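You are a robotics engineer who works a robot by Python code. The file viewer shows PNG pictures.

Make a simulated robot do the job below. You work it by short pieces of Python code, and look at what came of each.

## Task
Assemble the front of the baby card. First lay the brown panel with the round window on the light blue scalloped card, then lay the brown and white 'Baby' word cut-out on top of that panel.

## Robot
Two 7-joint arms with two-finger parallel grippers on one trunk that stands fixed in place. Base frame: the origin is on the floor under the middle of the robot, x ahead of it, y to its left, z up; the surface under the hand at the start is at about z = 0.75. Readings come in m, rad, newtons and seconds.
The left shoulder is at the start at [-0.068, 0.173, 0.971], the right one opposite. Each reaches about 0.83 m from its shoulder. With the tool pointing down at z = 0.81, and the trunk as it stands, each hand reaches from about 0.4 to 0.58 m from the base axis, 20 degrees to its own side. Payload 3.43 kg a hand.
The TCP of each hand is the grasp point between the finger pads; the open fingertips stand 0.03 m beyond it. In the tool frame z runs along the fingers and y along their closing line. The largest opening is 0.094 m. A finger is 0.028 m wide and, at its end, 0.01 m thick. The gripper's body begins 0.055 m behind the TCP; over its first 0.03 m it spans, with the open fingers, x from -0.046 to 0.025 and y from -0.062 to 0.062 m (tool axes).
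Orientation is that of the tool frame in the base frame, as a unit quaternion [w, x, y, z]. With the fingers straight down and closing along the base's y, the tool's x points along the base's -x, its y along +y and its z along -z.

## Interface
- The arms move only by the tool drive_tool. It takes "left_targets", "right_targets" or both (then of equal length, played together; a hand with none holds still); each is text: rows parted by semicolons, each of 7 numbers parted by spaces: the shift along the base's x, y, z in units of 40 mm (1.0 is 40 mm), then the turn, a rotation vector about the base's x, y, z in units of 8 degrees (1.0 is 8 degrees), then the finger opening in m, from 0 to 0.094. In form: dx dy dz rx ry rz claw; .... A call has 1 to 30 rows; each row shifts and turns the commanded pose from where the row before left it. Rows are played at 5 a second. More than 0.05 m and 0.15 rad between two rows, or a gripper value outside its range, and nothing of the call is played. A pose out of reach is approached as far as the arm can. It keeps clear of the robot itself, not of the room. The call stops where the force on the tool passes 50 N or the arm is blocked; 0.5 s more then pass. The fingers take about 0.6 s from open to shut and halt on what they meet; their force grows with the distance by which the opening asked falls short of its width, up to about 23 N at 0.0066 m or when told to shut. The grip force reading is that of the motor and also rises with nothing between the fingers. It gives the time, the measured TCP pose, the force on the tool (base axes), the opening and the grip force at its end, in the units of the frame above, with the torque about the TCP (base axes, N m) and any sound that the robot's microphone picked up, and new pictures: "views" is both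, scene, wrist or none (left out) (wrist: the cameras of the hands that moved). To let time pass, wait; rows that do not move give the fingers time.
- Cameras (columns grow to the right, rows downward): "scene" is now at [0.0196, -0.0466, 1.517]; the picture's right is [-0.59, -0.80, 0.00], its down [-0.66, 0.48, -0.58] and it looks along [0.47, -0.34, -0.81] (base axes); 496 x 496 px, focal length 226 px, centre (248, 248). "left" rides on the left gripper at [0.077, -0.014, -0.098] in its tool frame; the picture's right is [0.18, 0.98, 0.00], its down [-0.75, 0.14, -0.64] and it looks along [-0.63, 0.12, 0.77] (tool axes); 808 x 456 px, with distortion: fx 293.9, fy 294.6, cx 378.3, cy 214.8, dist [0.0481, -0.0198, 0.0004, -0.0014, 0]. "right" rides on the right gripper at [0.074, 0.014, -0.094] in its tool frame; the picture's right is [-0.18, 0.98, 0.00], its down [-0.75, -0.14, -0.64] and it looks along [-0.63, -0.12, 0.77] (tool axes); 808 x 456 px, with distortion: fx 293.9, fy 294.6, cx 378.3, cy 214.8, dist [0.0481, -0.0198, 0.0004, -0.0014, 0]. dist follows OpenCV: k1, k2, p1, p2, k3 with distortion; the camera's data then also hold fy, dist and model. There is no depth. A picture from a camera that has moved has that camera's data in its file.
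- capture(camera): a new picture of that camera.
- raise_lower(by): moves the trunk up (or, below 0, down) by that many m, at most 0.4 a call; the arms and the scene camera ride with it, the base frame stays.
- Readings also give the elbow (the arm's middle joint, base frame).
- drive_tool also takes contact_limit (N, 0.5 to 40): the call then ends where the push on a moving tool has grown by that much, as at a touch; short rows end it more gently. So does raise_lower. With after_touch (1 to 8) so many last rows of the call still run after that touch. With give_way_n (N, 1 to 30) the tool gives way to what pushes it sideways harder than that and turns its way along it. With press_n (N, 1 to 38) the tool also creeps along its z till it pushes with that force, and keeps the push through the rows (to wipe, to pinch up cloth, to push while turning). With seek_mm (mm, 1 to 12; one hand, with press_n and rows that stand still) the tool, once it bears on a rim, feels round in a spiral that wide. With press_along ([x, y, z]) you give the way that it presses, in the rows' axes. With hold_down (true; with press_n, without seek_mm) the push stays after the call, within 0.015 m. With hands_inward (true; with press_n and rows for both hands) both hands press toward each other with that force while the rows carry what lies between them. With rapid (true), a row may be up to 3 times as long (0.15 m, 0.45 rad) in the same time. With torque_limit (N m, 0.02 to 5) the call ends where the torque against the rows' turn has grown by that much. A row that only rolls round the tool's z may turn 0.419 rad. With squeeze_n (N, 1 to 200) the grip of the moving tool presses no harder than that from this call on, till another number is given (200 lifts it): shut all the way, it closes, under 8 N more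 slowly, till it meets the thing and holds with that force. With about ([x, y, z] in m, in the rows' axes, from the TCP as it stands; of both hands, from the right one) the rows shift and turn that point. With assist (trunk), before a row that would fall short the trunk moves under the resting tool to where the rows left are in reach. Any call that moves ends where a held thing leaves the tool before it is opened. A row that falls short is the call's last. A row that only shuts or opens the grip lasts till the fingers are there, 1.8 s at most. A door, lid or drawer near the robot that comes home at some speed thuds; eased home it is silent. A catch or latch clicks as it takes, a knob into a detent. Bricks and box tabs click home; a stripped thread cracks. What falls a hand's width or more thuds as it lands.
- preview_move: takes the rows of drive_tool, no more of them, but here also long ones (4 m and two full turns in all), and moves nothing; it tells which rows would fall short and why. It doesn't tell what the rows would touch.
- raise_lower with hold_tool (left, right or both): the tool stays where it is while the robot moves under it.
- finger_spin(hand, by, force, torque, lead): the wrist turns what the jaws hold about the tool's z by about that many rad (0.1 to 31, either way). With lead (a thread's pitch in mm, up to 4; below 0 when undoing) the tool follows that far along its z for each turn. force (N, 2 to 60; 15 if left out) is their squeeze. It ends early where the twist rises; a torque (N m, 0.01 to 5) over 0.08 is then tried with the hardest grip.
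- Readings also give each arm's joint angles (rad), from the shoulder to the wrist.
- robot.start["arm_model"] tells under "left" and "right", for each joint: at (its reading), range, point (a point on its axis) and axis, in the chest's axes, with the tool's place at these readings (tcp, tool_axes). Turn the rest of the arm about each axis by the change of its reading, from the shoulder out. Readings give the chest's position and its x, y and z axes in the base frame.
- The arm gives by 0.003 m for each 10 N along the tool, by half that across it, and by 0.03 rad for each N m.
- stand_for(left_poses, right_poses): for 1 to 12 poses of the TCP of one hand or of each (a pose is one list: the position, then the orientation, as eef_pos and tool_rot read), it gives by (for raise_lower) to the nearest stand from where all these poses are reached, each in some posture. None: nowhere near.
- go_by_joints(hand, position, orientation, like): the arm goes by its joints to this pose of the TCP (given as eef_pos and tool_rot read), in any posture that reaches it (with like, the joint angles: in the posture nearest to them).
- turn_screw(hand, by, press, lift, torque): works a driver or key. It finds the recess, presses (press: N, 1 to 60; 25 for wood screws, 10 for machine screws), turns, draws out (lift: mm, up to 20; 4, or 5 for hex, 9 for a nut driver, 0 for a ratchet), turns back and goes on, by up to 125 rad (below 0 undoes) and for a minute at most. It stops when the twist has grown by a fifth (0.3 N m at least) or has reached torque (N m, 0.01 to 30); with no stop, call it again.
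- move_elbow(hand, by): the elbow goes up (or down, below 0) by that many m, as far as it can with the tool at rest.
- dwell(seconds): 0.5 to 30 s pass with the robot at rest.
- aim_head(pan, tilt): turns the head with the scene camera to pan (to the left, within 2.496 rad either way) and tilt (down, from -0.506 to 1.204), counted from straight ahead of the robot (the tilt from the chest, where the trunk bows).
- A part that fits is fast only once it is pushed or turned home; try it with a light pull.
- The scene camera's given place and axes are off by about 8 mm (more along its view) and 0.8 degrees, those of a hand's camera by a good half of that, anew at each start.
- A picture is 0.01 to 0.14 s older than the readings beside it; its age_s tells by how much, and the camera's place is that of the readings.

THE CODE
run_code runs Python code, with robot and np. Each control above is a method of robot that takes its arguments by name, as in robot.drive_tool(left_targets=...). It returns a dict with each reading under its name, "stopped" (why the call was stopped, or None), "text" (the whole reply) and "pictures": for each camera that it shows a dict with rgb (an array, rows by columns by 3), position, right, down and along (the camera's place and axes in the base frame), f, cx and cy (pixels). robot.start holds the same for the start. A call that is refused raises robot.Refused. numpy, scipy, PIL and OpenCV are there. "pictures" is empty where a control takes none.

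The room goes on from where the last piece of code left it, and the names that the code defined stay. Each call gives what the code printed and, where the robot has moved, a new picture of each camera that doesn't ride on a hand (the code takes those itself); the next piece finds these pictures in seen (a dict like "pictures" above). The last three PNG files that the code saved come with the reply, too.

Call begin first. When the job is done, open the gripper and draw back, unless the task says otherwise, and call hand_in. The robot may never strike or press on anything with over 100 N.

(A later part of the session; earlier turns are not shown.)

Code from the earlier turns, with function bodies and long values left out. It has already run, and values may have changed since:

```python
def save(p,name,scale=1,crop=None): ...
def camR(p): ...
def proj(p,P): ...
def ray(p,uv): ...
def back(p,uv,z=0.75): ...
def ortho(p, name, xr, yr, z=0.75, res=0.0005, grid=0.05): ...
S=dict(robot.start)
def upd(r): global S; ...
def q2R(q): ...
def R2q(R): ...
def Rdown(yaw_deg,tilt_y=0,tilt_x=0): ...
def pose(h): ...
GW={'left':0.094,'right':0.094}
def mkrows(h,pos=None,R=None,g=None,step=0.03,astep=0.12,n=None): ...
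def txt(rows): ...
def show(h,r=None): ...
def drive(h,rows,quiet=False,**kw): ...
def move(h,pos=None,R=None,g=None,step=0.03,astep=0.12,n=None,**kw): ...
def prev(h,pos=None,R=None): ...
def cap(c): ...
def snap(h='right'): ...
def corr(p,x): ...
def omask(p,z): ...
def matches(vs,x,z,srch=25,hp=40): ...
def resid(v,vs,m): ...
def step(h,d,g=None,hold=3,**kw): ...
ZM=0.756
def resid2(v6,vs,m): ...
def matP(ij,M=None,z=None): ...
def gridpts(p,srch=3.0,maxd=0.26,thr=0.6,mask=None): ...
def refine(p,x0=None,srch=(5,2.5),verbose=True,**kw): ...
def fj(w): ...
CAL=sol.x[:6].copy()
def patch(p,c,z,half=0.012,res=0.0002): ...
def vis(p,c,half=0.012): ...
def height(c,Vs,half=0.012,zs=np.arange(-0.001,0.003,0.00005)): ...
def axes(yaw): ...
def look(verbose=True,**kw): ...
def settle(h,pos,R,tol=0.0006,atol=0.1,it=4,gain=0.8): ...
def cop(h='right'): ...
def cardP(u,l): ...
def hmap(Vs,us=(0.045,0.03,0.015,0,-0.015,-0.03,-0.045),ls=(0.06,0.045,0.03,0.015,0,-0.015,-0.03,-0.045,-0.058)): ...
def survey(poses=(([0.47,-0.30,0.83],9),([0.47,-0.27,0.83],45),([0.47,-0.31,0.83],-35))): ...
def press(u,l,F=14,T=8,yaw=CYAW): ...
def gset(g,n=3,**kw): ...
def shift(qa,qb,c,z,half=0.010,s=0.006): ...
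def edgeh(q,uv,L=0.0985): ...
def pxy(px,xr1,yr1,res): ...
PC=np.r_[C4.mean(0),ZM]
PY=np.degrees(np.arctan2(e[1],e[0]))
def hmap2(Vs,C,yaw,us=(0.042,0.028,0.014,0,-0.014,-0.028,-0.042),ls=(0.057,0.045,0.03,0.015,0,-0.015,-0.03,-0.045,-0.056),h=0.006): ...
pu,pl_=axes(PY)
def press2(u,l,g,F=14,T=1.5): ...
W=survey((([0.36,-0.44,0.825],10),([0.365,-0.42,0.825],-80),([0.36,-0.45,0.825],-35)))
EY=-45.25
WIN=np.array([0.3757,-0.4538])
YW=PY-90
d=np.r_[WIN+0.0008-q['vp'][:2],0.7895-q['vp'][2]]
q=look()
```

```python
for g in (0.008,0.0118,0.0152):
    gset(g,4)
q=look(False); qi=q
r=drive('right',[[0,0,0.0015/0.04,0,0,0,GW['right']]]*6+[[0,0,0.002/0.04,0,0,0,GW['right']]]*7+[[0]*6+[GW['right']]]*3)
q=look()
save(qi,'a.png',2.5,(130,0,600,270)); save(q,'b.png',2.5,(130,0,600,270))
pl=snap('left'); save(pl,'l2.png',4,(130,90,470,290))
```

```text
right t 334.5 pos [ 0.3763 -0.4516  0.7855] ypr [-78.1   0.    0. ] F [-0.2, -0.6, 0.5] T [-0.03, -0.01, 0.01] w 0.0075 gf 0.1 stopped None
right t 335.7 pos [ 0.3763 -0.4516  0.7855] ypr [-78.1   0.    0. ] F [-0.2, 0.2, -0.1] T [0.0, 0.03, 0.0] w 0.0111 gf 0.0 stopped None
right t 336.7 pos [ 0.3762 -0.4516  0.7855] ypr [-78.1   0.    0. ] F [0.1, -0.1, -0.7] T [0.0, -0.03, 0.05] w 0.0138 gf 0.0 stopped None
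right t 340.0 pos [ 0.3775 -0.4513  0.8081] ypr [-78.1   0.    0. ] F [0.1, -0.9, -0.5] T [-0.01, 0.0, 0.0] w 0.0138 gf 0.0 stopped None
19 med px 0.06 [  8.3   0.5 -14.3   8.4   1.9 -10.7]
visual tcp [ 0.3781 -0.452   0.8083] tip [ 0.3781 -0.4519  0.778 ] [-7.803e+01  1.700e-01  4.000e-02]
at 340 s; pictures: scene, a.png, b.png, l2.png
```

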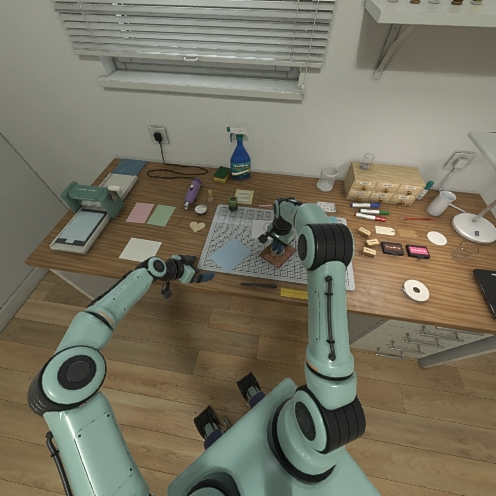

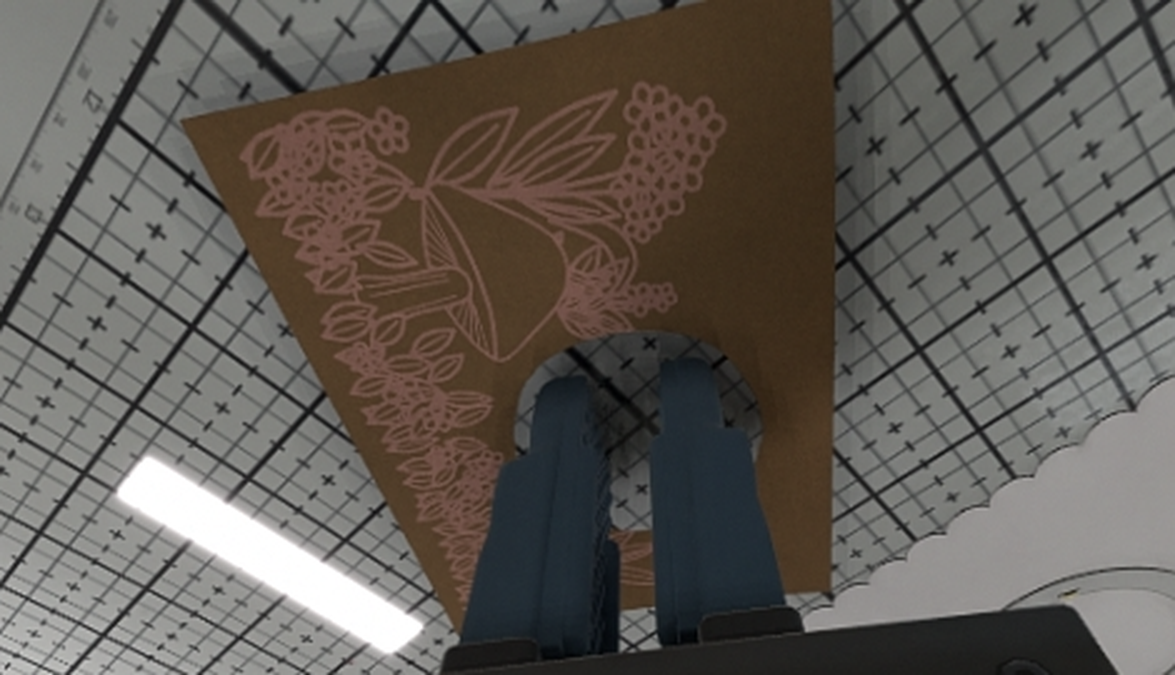

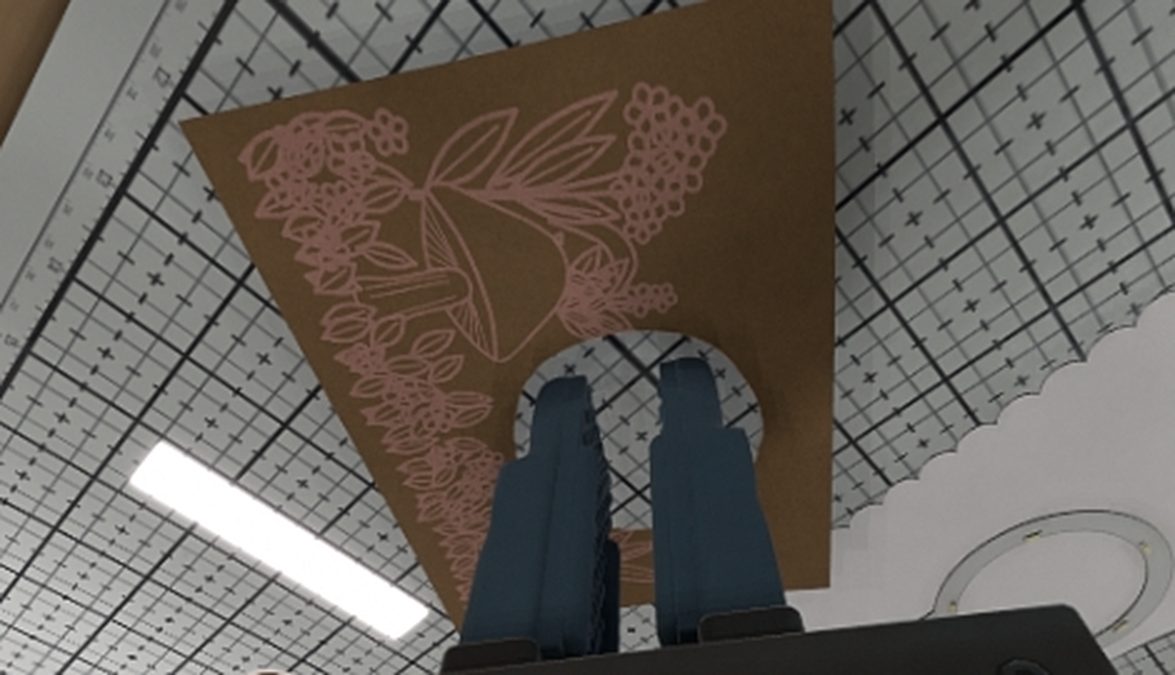

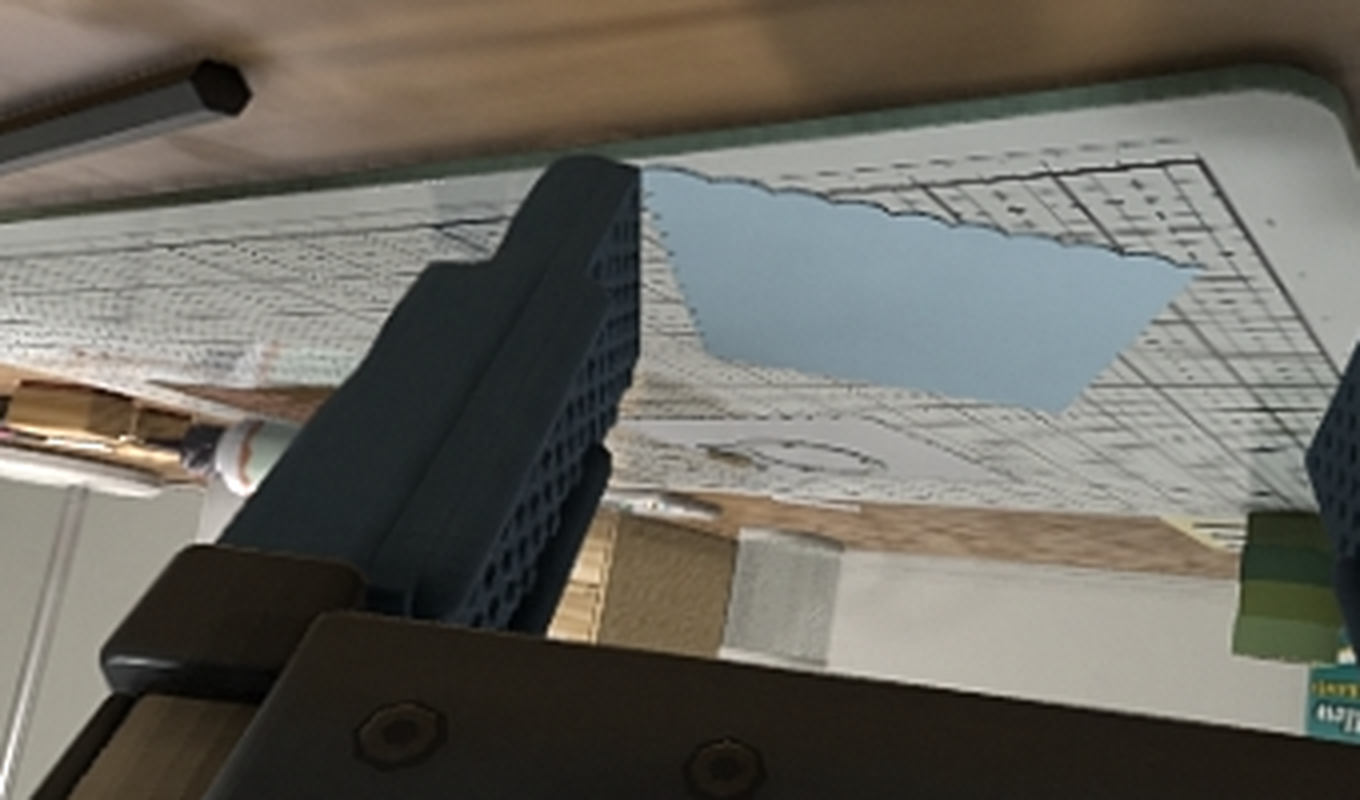

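```python
eu,el=axes(EY)
PC2=np.array([0.083,-0.6663,0.75])
T2=PC2+eu*0.0089-el*0.0091
move('right',[0.26,-0.495,0.81],Rdown(EY-90),n=22)
move('right',[T2[0],T2[1],0.81],Rdown(EY-90),n=24)
settle('right',[T2[0],T2[1],0.797],Rdown(EY-90),it=2,gain=0.7)
q=corr(snap(),CAL); save(q,'a.png',1.5)
ortho(q,'o.png',(-0.01,0.19),(-0.77,-0.56),z=ZM+0.012,res=0.0002,grid=0.02)
```

```text
right t 344.9 pos [ 0.2597 -0.4944  0.8117] ypr [-135.     0.2    0.3] F [-0.2, 0.2, 0.5] T [0.0, -0.02, 0.01] w 0.0138 gf 0.2 stopped None
right t 350.1 pos [ 0.0828 -0.6793  0.8085] ypr [-135.3   -0.2   -0.4] F [0.8, -0.2, -0.4] T [0.02, -0.01, -0.03] w 0.0138 gf 0.2 stopped None
right t 351.5 pos [ 0.0831 -0.6777  0.7982] ypr [-1.354e+02 -1.000e-01  1.000e-01] F [0.1, 0.7, 1.0] T [-0.02, -0.02, -0.01] w 0.0138 gf 0.0 stopped None
at 352 s; pictures: scene, a.png, o.png
```

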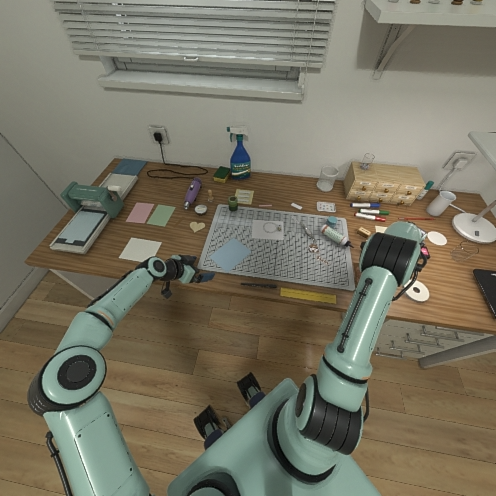

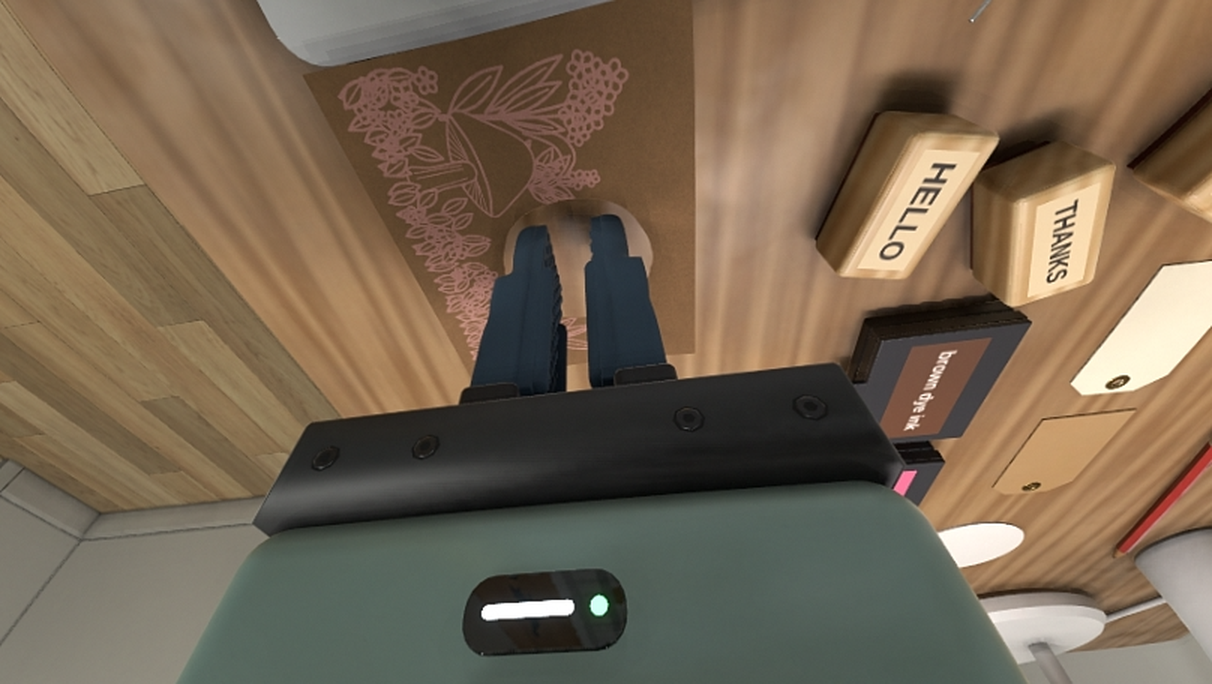

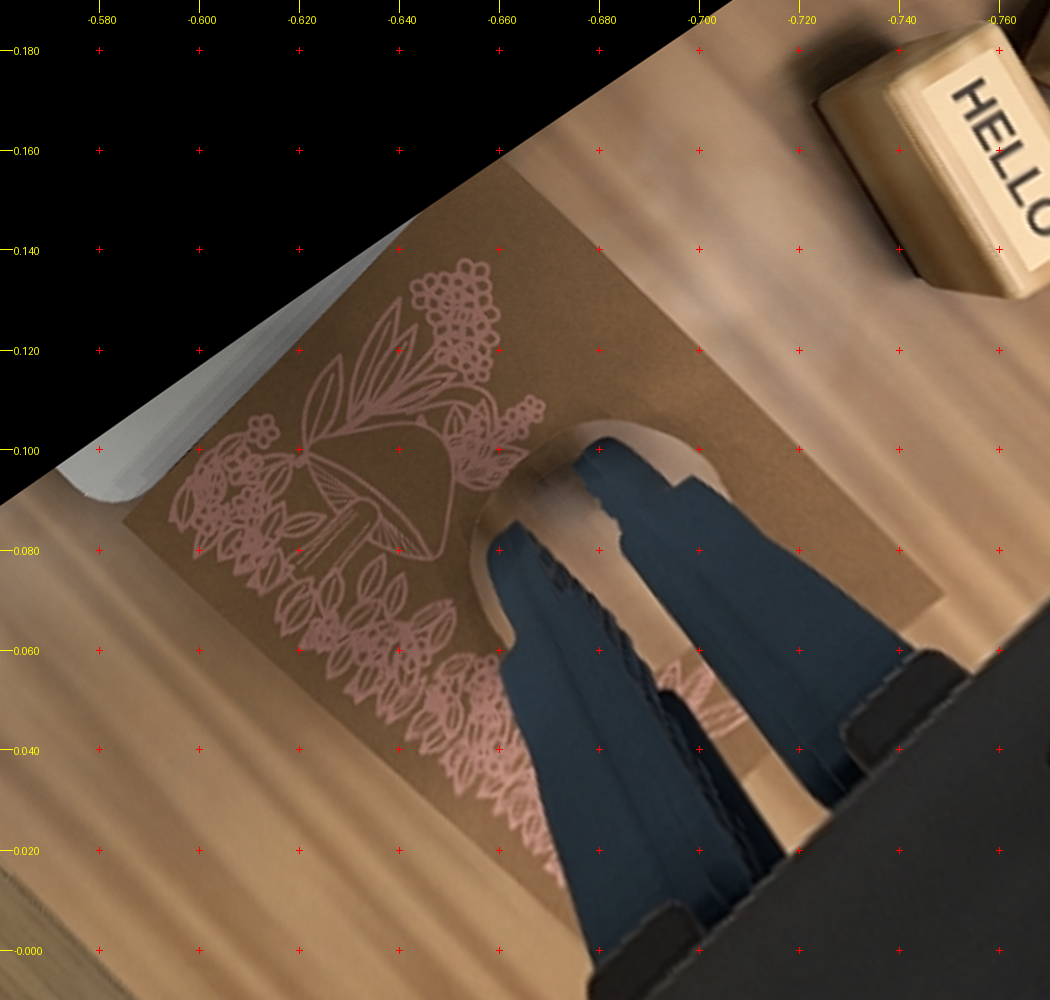

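```python
P,R=pose('right'); d=eu*0.008+el*0.0015+np.array([0,0,0.7845-P[2]])
r=drive('right',[list(d/8/0.04)+[0,0,0,GW['right']]]*8+[[0]*6+[GW['right']]]*2)
r=drive('right',[[0,0,-0.001/0.04,0,0,0,GW['right']]]*10,contact_limit=2.5)
q=corr(snap(),CAL); save(q,'a.png',2.5,(130,0,600,270))
gset(0.004,4)
r=drive('right',[[0,0,0.002/0.04,0,0,0,GW['right']]]*7+[[0,0,0.008/0.04,0,0,0,GW['right']]]*3)
move('right',[0.135,-0.635,0.83],Rdown(EY),g=0.094); step('right',[0,0,0],hold=1,quiet=True)
q=look(); save(q,'b.png',2.5,(130,0,600,270))
ortho(q,'o.png',(0.04,0.21),(-0.73,-0.56),z=ZM,res=0.00016,grid=0.02)
```

```text
right t 353.6 pos [ 0.0885 -0.683   0.7834] ypr [-1.354e+02 -1.000e-01  1.000e-01] F [-0.1, -0.7, 0.6] T [0.01, 0.01, -0.02] w 0.0138 gf 0.1 stopped None
right t 355.5 pos [ 0.0891 -0.6832  0.7798] ypr [-1.354e+02 -1.000e-01  1.000e-01] F [-0.4, -0.9, -0.8] T [0.03, -0.01, -0.03] w 0.0138 gf 0.0 stopped stopped in row 7 (right hand): the force on the tool changed by as much as was asked; the commanded pose now lies on the row's line, as far along as the tool got
right t 356.6 pos [ 0.0891 -0.6832  0.7798] ypr [-1.354e+02 -1.000e-01  1.000e-01] F [-0.9, 0.3, -1.0] T [-0.01, -0.02, 0.01] w 0.0032 gf 0.0 stopped None
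right t 359.1 pos [ 0.0886 -0.6827  0.8177] ypr [-1.354e+02 -1.000e-01  1.000e-01] F [0.3, -0.1, -0.3] T [-0.01, -0.02, 0.02] w 0.0032 gf 0.1 stopped None
right t 362.5 pos [ 0.1352 -0.6357  0.8306] ypr [-45.3   0.1   0.1] F [0.1, 0.0, -0.8] T [-0.01, -0.04, 0.02] w 0.0935 gf 0.1 stopped None
19 med px 0.08 [  7.9   0.3 -14.5   9.4   2.3  -9.6]
visual tcp [ 0.1361 -0.6364  0.8308] tip [ 0.1359 -0.6363  0.8005] [-45.33   0.41  -0.11]
at 363 s; pictures: scene, a.png, b.png, o.png
```

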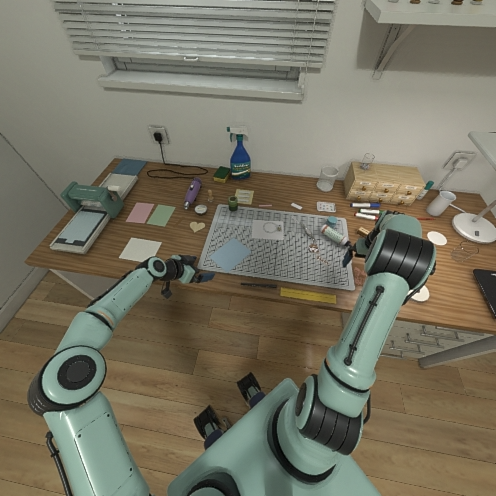

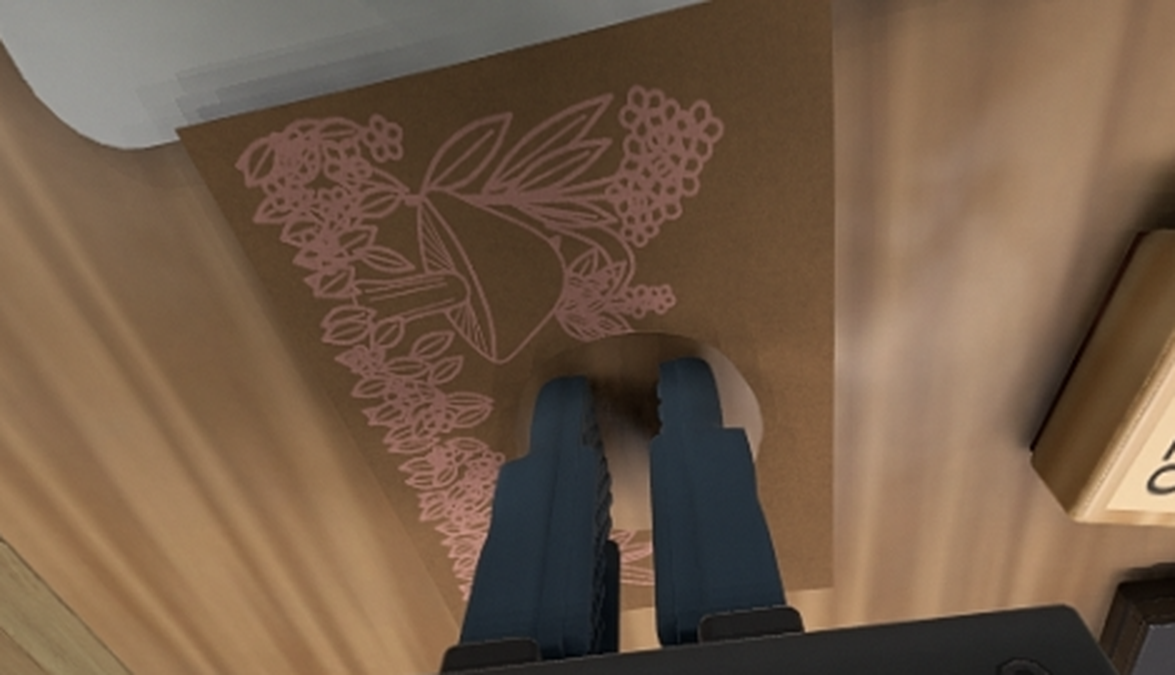

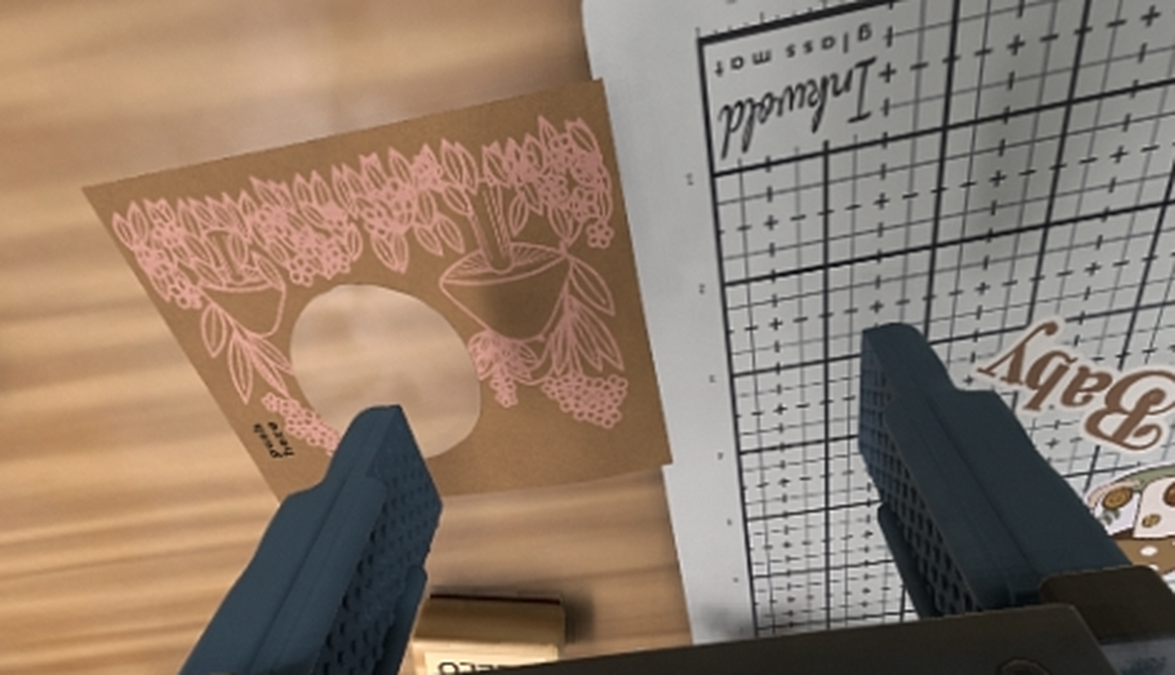

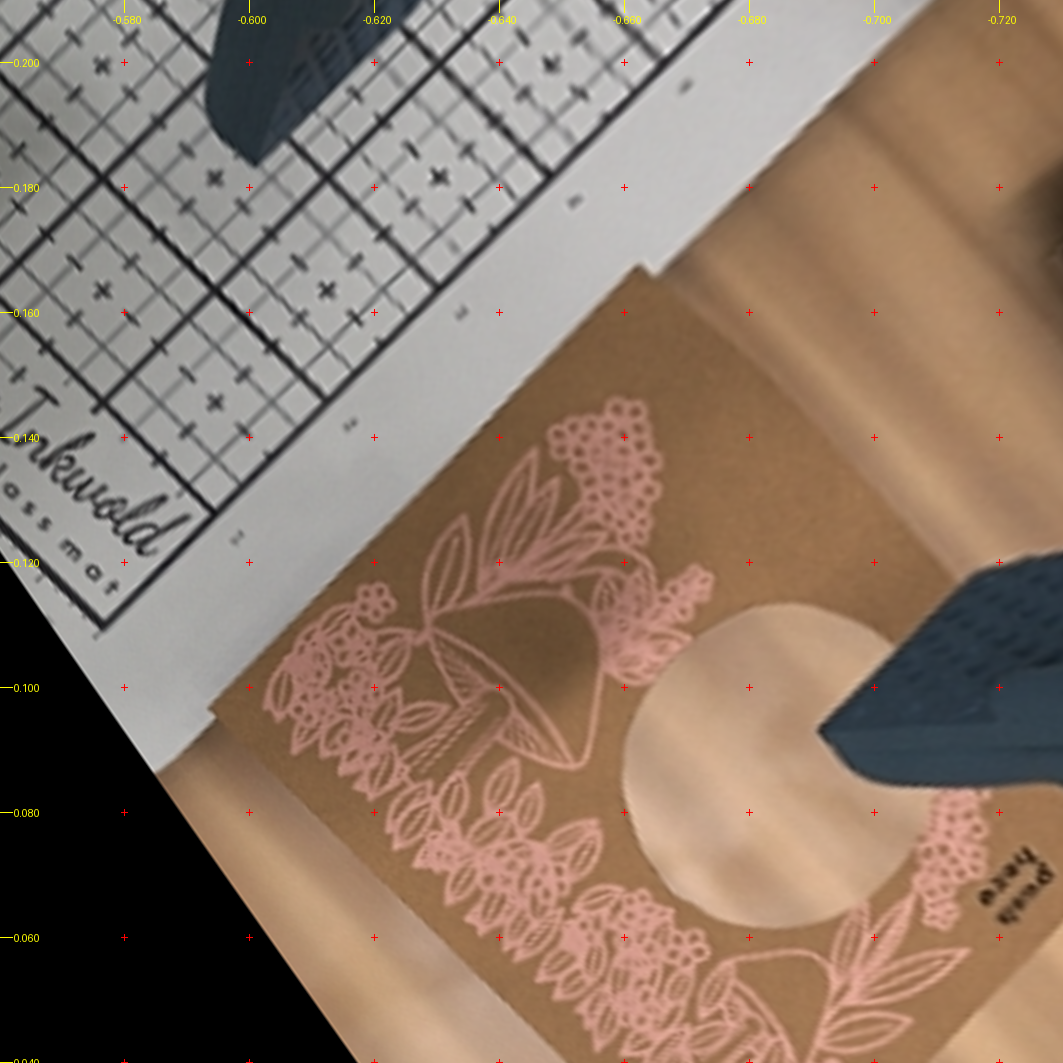

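```python
def hm3(Vs,C,yaw,us=(0.028,0.012,-0.004,-0.02,-0.04),ls=(0.056,0.047,0.038,0.028,0.015,0,-0.02,-0.045),h=0.005,zr=(-0.007,0.009)):
    uu,ll=axes(yaw); zs=np.arange(zr[0],zr[1],0.0002)
    print('      '+' '.join(f'{l*1000:9.0f}' for l in ls))
    for u in us:
        row=[]
        for l in ls:
            c=C+uu*u+ll*l
            if sum(vis(p,c,h) for p in Vs)<2: row.append('     -   '); continue
            n,hh,s=height(c,Vs,h,zs); row.append(f'{hh:4.1f}({s:.1f})' if s>0.6 else '     .   ')
        print(f'{u*1000:5.0f} '+' '.join(row))
PC2=np.array([0.0886,-0.6726,ZM]); PY2=-44.2
SV=(([0.135,-0.655,0.83],-45),([0.13,-0.64,0.83],5))
W=survey(SV); hm3(W,PC2,PY2)
eu,el=axes(PY2); RP=Rdown(PY2-90)
c=PC2+eu*0.006+el*0.0345
move('right',[c[0],c[1],0.825],RP,g=0.018)
move('right',[c[0],c[1],0.80],RP)
settle('right',[c[0],c[1],0.793],RP,it=3,gain=0.6)
q=corr(snap(),CAL); save(q,'a.png',2.5,(130,0,600,270))
```

```text
56        47        38        28        15         0       -20       -45
   28  1.2(0.9)  2.8(0.9)  3.6(0.9)      .         .     0.6(1.0)      -         -   
   12  1.6(0.9)  3.2(0.9)  3.8(1.0)  2.4(0.9)  1.4(0.7) -6.4(0.8) -5.6(0.9) -3.4(0.9)
   -4  2.4(0.8)  3.8(0.9)  4.2(1.0)  1.8(0.9)  0.4(0.8) -5.6(0.9)  3.0(0.9)      -   
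  -20  3.6(1.0)  3.4(1.0)  2.4(0.9)  1.6(0.9)  0.2(0.9) -1.0(0.9)      -         -   
  -40  3.0(1.0)  2.4(1.0)  1.8(1.0)  1.0(1.0) -0.2(1.0)      -         -         -   
right t 371.7 pos [ 0.1177 -0.6514  0.824 ] ypr [-134.6    0.3    0.4] F [0.1, -0.6, -0.5] T [-0.04, 0.0, -0.04] w 0.0178 gf 0.0 stopped None
right t 372.5 pos [ 0.1156 -0.6532  0.7996] ypr [-1.341e+02 -2.000e-01 -1.000e-01] F [0.8, 1.0, -0.1] T [-0.04, -0.02, -0.02] w 0.0178 gf 0.0 stopped None
right t 374.7 pos [ 0.1165 -0.6538  0.7937] ypr [-134.2    0.2   -0.2] F [-1.4, 0.2, 0.4] T [0.01, 0.0, 0.01] w 0.0178 gf 0.0 stopped None
at 375 s; pictures: scene, a.png
```

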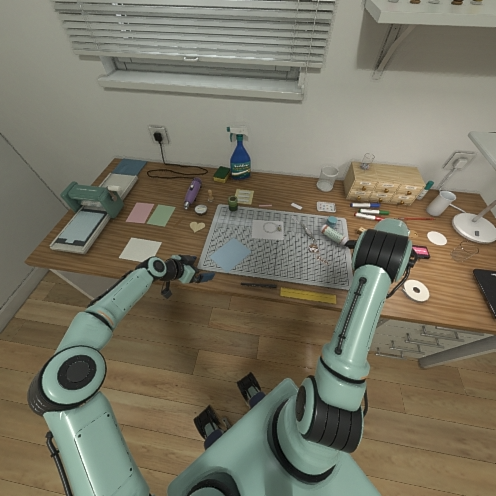

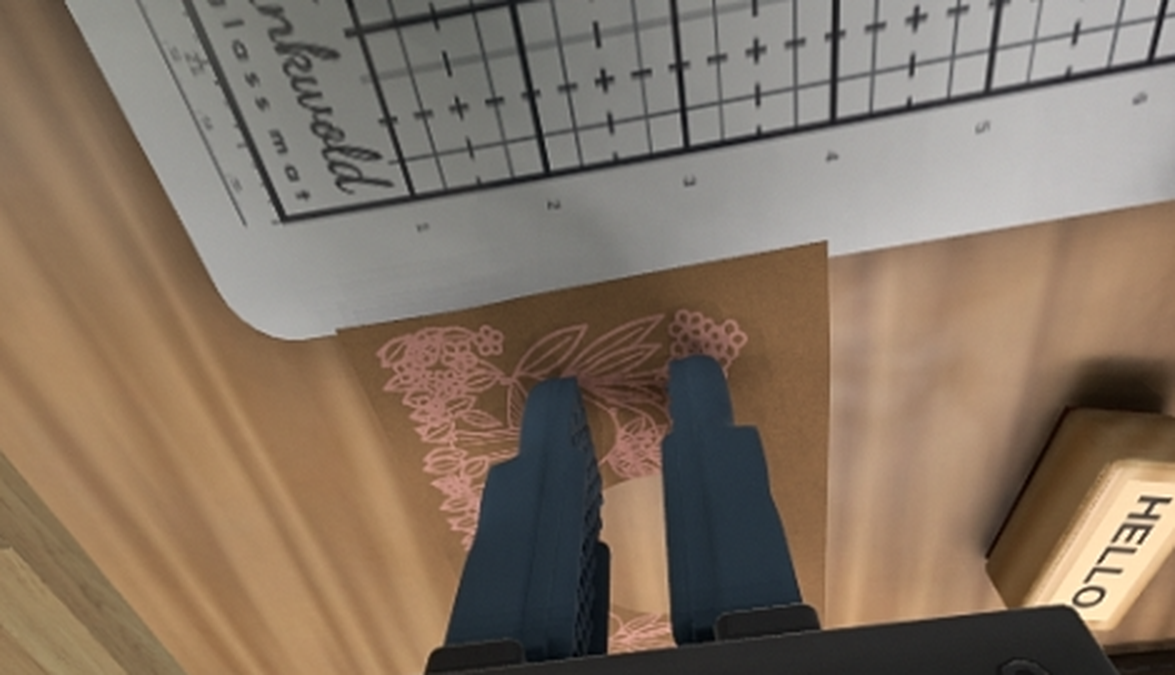

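```python
def downto(z,maxF=12,st=0.001):
    for i in range(20):
        dz=z-S['right_eef_pos'][2]
        if dz>-0.0004 or S['right_contact_force'][2]>maxF: break
        step('right',[0,0,max(dz*0.7,-st)],hold=1,quiet=True)
    step('right',[0,0,0],hold=2)
downto(0.7875,st=0.002)
step('right',el*0.0022,hold=3)
q=corr(snap(),CAL); save(q,'a.png',3.5,(230,50,520,250))
downto(0.7828)
q=corr(snap(),CAL); save(q,'b.png',3.5,(230,50,520,250))
```

```text
right t 378.0 pos [ 0.1165 -0.6519  0.7861] ypr [-134.2    0.2   -0.2] F [-0.4, 0.4, 0.2] T [-0.04, -0.02, 0.01] w 0.0178 gf 0.0 stopped None
right t 378.9 pos [ 0.1196 -0.6504  0.786 ] ypr [-134.2    0.2   -0.2] F [0.2, -1.8, 1.0] T [0.01, 0.0, 0.0] w 0.0178 gf 0.0 stopped None
right t 381.8 pos [ 0.1188 -0.6513  0.7829] ypr [-134.2    0.3   -0. ] F [-0.7, 0.0, 2.8] T [0.03, -0.04, 0.0] w 0.0178 gf 0.2 stopped None
at 382 s; pictures: scene, a.png, b.png
```

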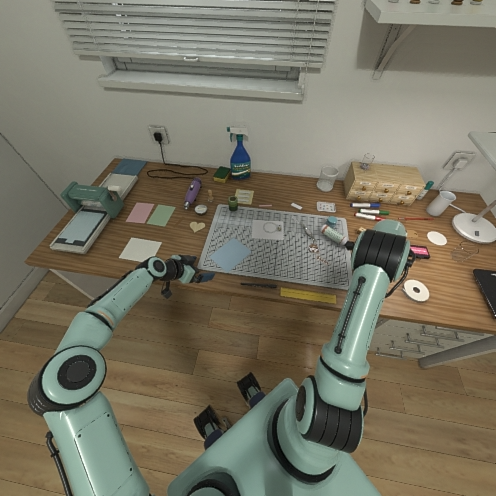

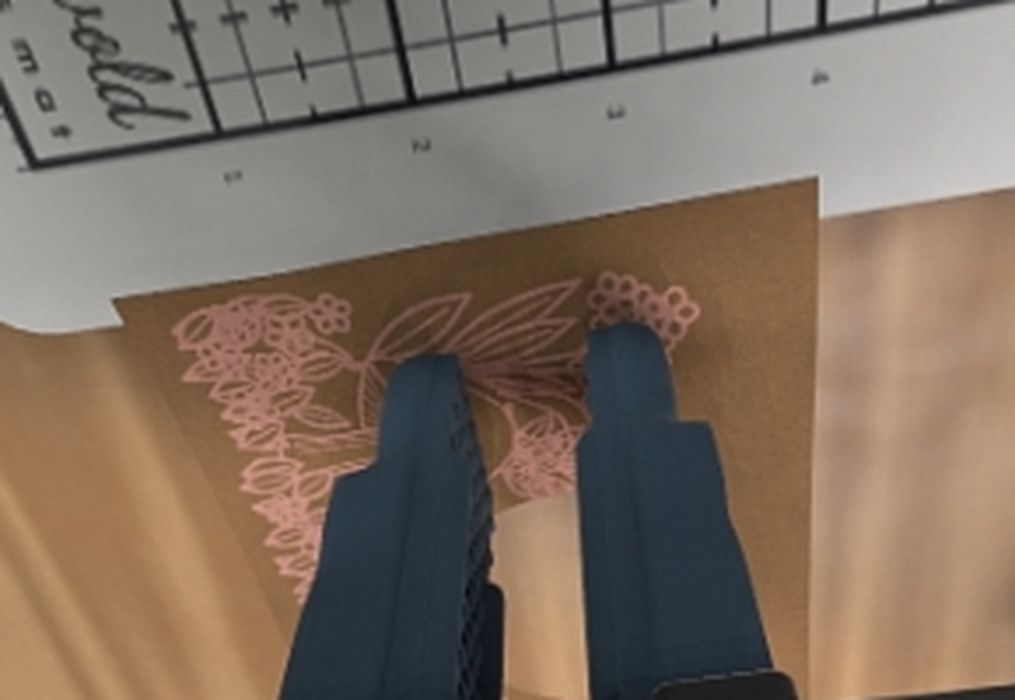

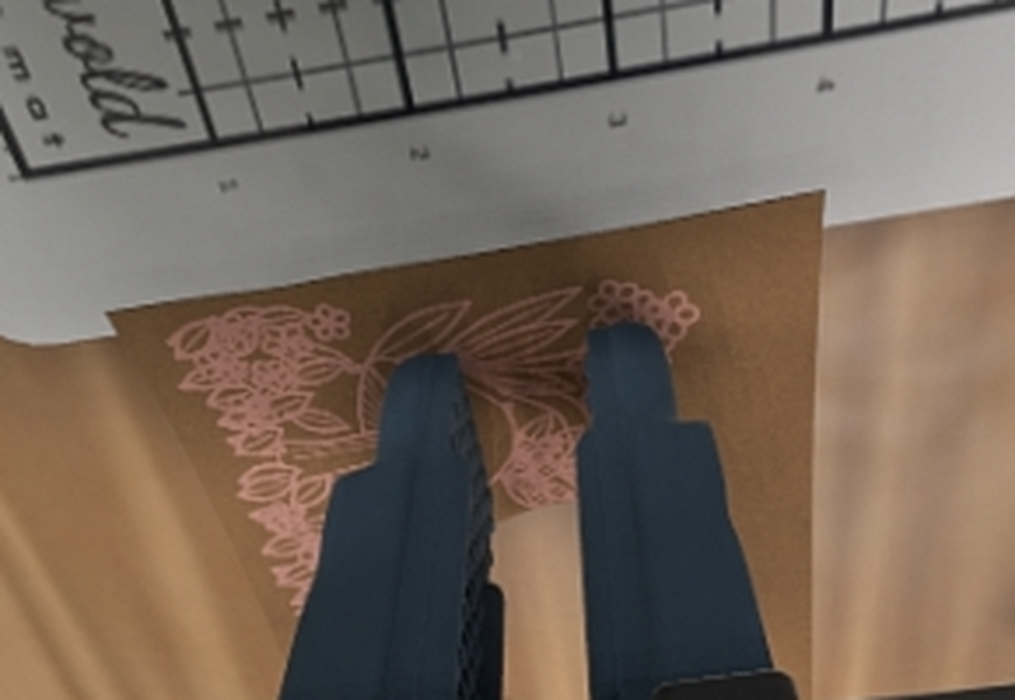

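```python
def liftoff():
    return drive('right',[[0,0,0.0015/0.04,0,0,0,GW['right']]]*8+[[0,0,0.005/0.04,0,0,0,GW['right']]]*4,quiet=True)
liftoff()
W=survey(SV)
ortho(W[0],'o.png',(0.0,0.19),(-0.77,-0.57),z=ZM,res=0.0002,grid=0.02)
PC2=np.array([0.0886,-0.6726,ZM])+el*0.003
hm3(W,PC2,PY2)
```

```text
56        47        38        28        15         0       -20       -45
   28  0.8(1.0)  2.6(0.9)  3.4(1.0)      .         .     0.6(1.0)      -         -   
   12  1.4(0.9)  2.8(0.9)  3.6(1.0)  2.2(0.9)  1.2(0.9) -2.2(0.8) -5.8(0.8) -3.6(1.0)
   -4  1.8(0.9)  3.2(0.9)  3.6(1.0)  2.0(1.0)  0.2(0.8)  2.6(0.9) -5.4(0.8)      -   
  -20  3.0(1.0)  3.2(1.0)  2.2(0.9)  1.4(0.9)  0.2(1.0) -1.2(0.9) -2.4(0.9)      -   
  -40  2.6(1.0)  2.0(1.0)  1.4(1.0)  0.8(1.0) -0.4(1.0)      -         -         -
at 391 s; pictures: scene, o.png
```

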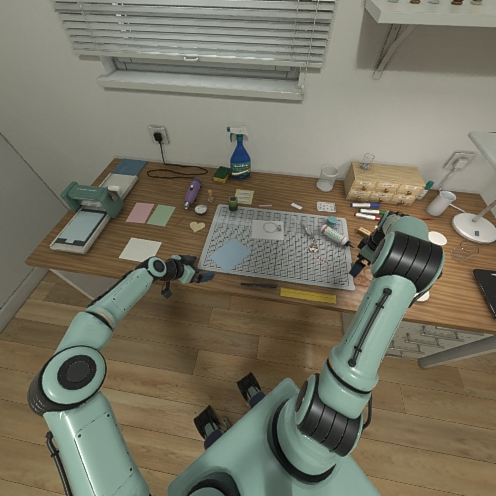

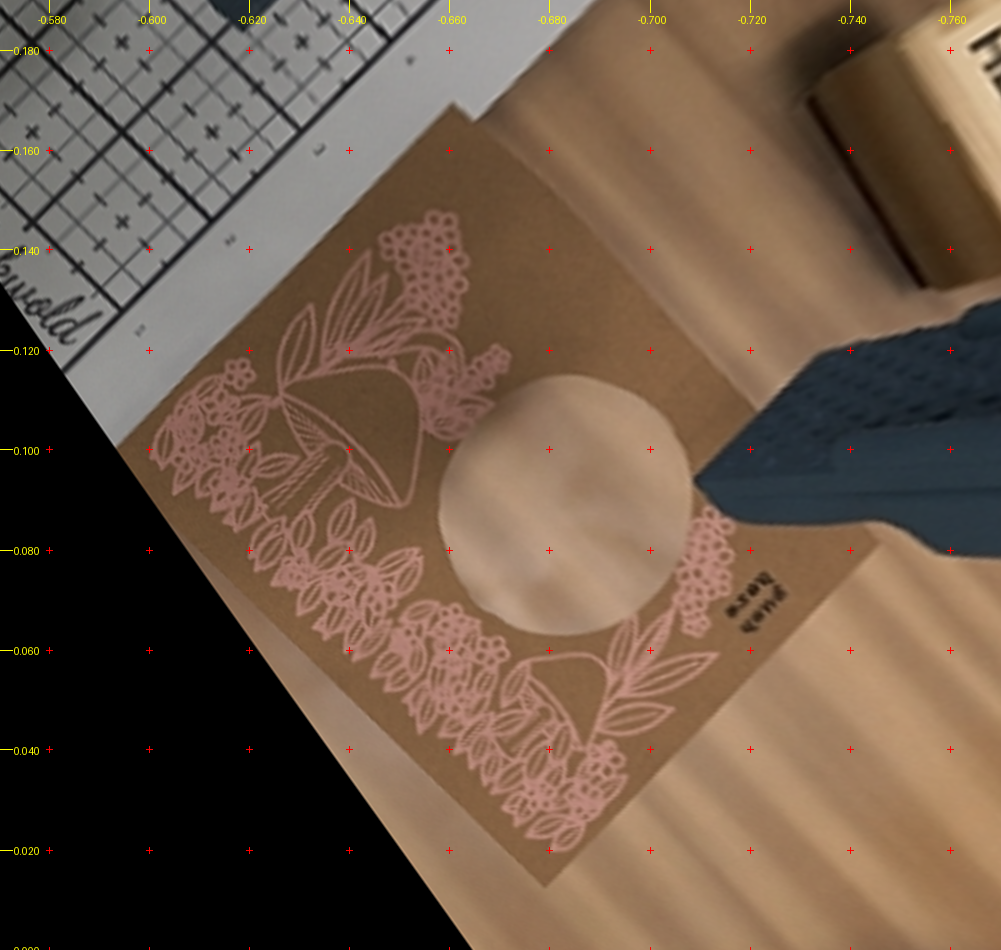

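```python
def ridge(u,l,g,z=0.7803,maxF=11,pic='b.png'):
    c=PC2+eu*u+el*l
    move('right',[c[0],c[1],0.822],RP,g=g,quiet=True)
    move('right',[c[0],c[1],0.80],RP,quiet=True)
    settle('right',[c[0],c[1],0.792],RP,it=3,gain=0.6)
    downto(0.786,st=0.002); downto(z,maxF=maxF)
    q=corr(snap(),CAL); save(q,pic,3.5,(230,50,520,250))
    P,R=pose('right'); print('u,l',(P-PC2)@eu,(P-PC2)@el)
    liftoff()
ridge(0.008,0.036,0.018)
W=survey(SV)
ortho(W[0],'o.png',(0.0,0.19),(-0.77,-0.57),z=ZM,res=0.0002,grid=0.02)
hm3(W,PC2,PY2)
```

```text
right t 398.6 pos [ 0.1236 -0.6508  0.7919] ypr [-1.342e+02 -1.000e-01 -0.000e+00] F [0.1, -0.3, 0.3] T [-0.01, -0.01, 0.04] w 0.0177 gf 0.2 stopped None
right t 402.4 pos [ 0.1214 -0.6499  0.7861] ypr [-1.342e+02 -1.000e-01 -0.000e+00] F [0.3, 0.8, 1.5] T [0.02, -0.02, 0.01] w 0.0177 gf 0.0 stopped None
right t 408.3 pos [ 0.1208 -0.6515  0.7825] ypr [-134.4    0.     0. ] F [-2.7, 1.7, 14.5] T [0.2, -0.05, 0.05] w 0.0177 gf 0.3 stopped None
u,l 0.008374337896114234 0.034575530133342185
             56        47        38        28        15         0       -20       -45
   28  0.6(1.0)  1.0(1.0)  1.8(0.9)      .         .    -1.8(1.0)      -         -   
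   12  0.4(1.0)  0.6(1.0)  1.4(1.0)  0.6(0.9) -0.2(0.9) -7.0(0.7) -6.8(0.8) -3.8(1.0)
   -4  0.4(1.0)  0.6(0.9)  1.4(1.0) -0.2(1.0) -1.0(0.9)  5.4(0.8)  8.8(0.8)      -   
  -20  1.2(1.0)  0.8(1.0)  0.2(1.0) -0.4(0.9) -1.2(1.0) -2.2(0.9) -3.2(0.9)      -   
  -40      -    -0.0(1.0) -0.4(1.0) -1.2(1.0) -2.0(1.0)      -         -         -
at 417 s; pictures: scene, b.png, o.png
```

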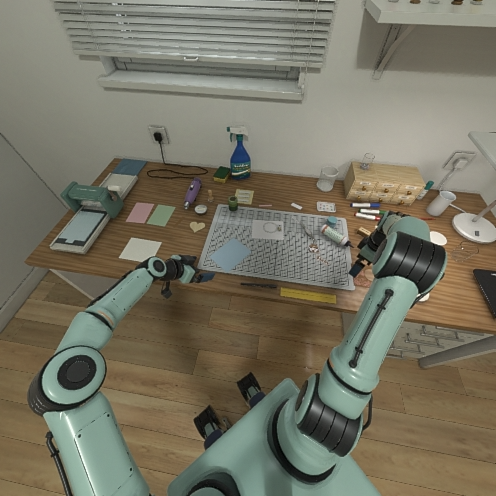

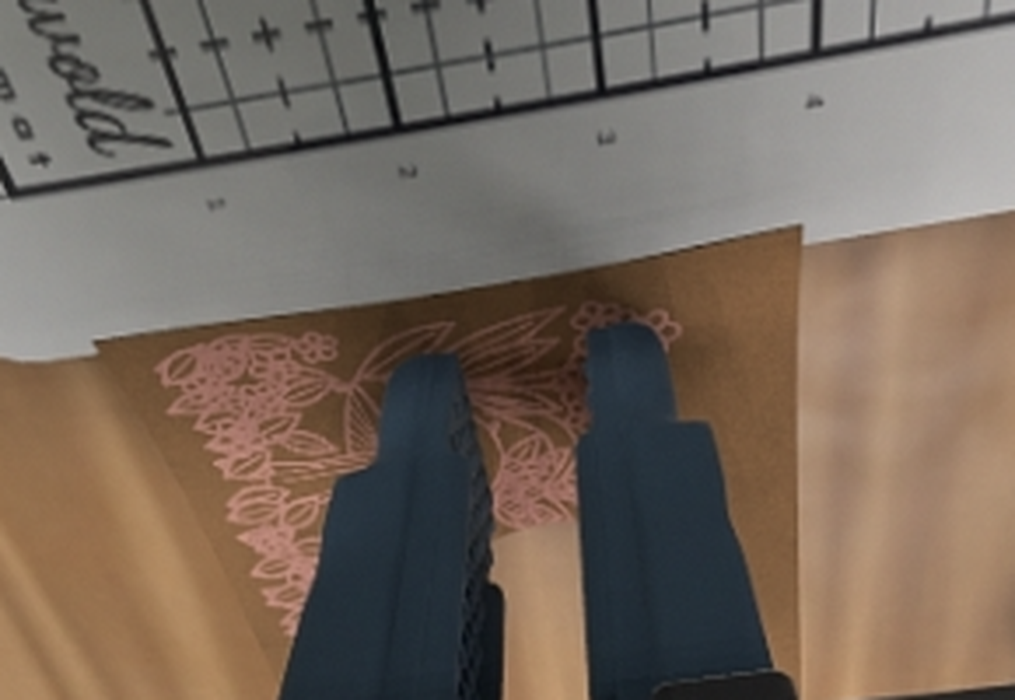

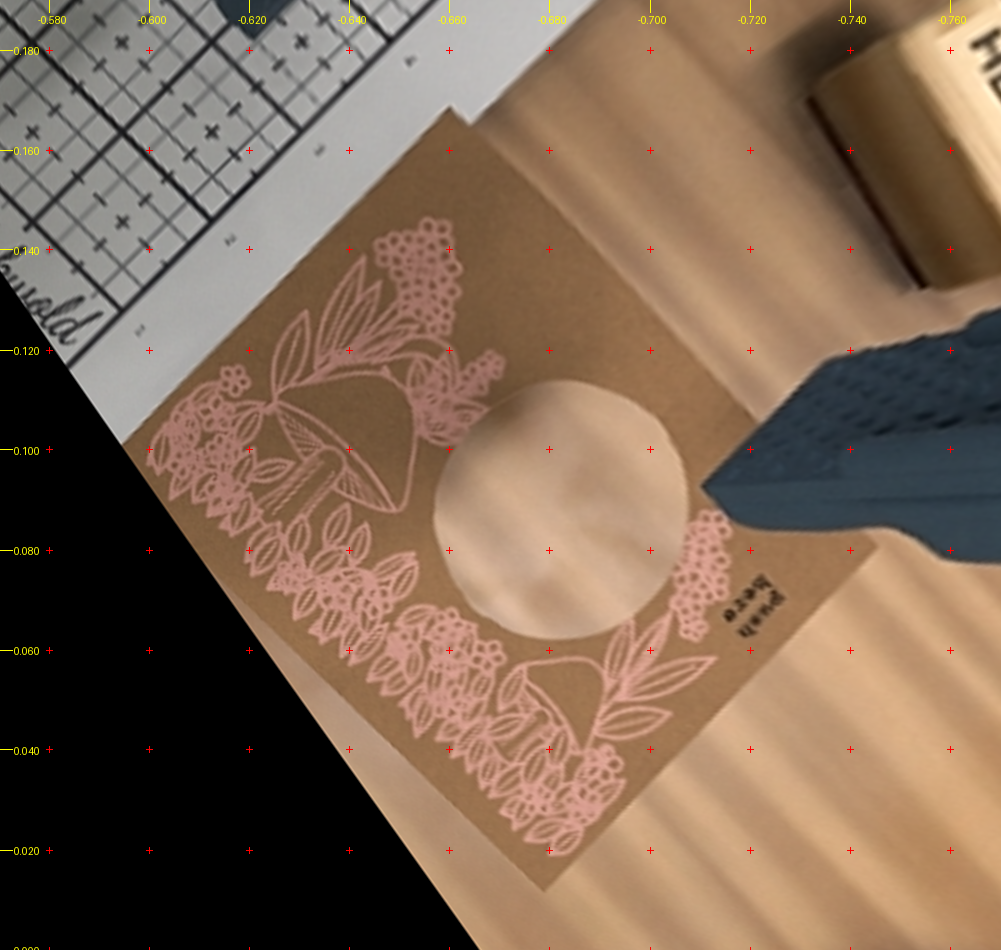

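```python
ridge(0.013,0.0275,0.018,maxF=9)
W=survey(SV)
ortho(W[0],'o.png',(0.0,0.19),(-0.77,-0.57),z=ZM,res=0.0002,grid=0.02)
hm3(W,PC2,PY2)
```

```text
right t 425.0 pos [ 0.1184 -0.6602  0.7919] ypr [-134.4    0.     0.3] F [0.3, -0.4, -0.4] T [-0.01, -0.01, -0.01] w 0.0179 gf 0.1 stopped None
right t 427.7 pos [ 0.1182 -0.6601  0.7845] ypr [-1.344e+02  1.000e-01  2.000e-01] F [0.2, 0.3, 0.4] T [0.01, 0.0, 0.03] w 0.0179 gf 0.0 stopped None
right t 434.4 pos [ 0.1186 -0.6605  0.781 ] ypr [-1.344e+02  1.000e-01  3.000e-01] F [-0.8, 1.3, 10.5] T [0.19, -0.03, -0.03] w 0.0182 gf 0.2 stopped None
u,l 0.013071620484974254 0.026589571438207785
             56        47        38        28        15         0       -20       -45
   28  0.6(1.0)  0.6(1.0)  1.2(1.0)      .         .    -1.6(1.0)      -         -   
   12  0.4(1.0)  0.4(1.0)  1.0(1.0) -0.0(0.9) -0.6(0.9) -7.0(0.7) -2.8(0.8) -4.0(1.0)
   -4  0.4(1.0)  0.2(1.0)  0.8(1.0) -0.8(1.0) -1.2(0.9)  2.8(0.9) -6.6(0.8)      -   
  -20  1.0(1.0)  0.6(1.0) -0.0(1.0) -0.8(0.9) -1.8(1.0) -2.6(0.9) -3.4(0.9)      -   
  -40      -    -0.2(1.0) -0.8(1.0) -1.4(1.0) -2.2(1.0)      -         -         -
at 444 s; pictures: scene, b.png, o.png
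```

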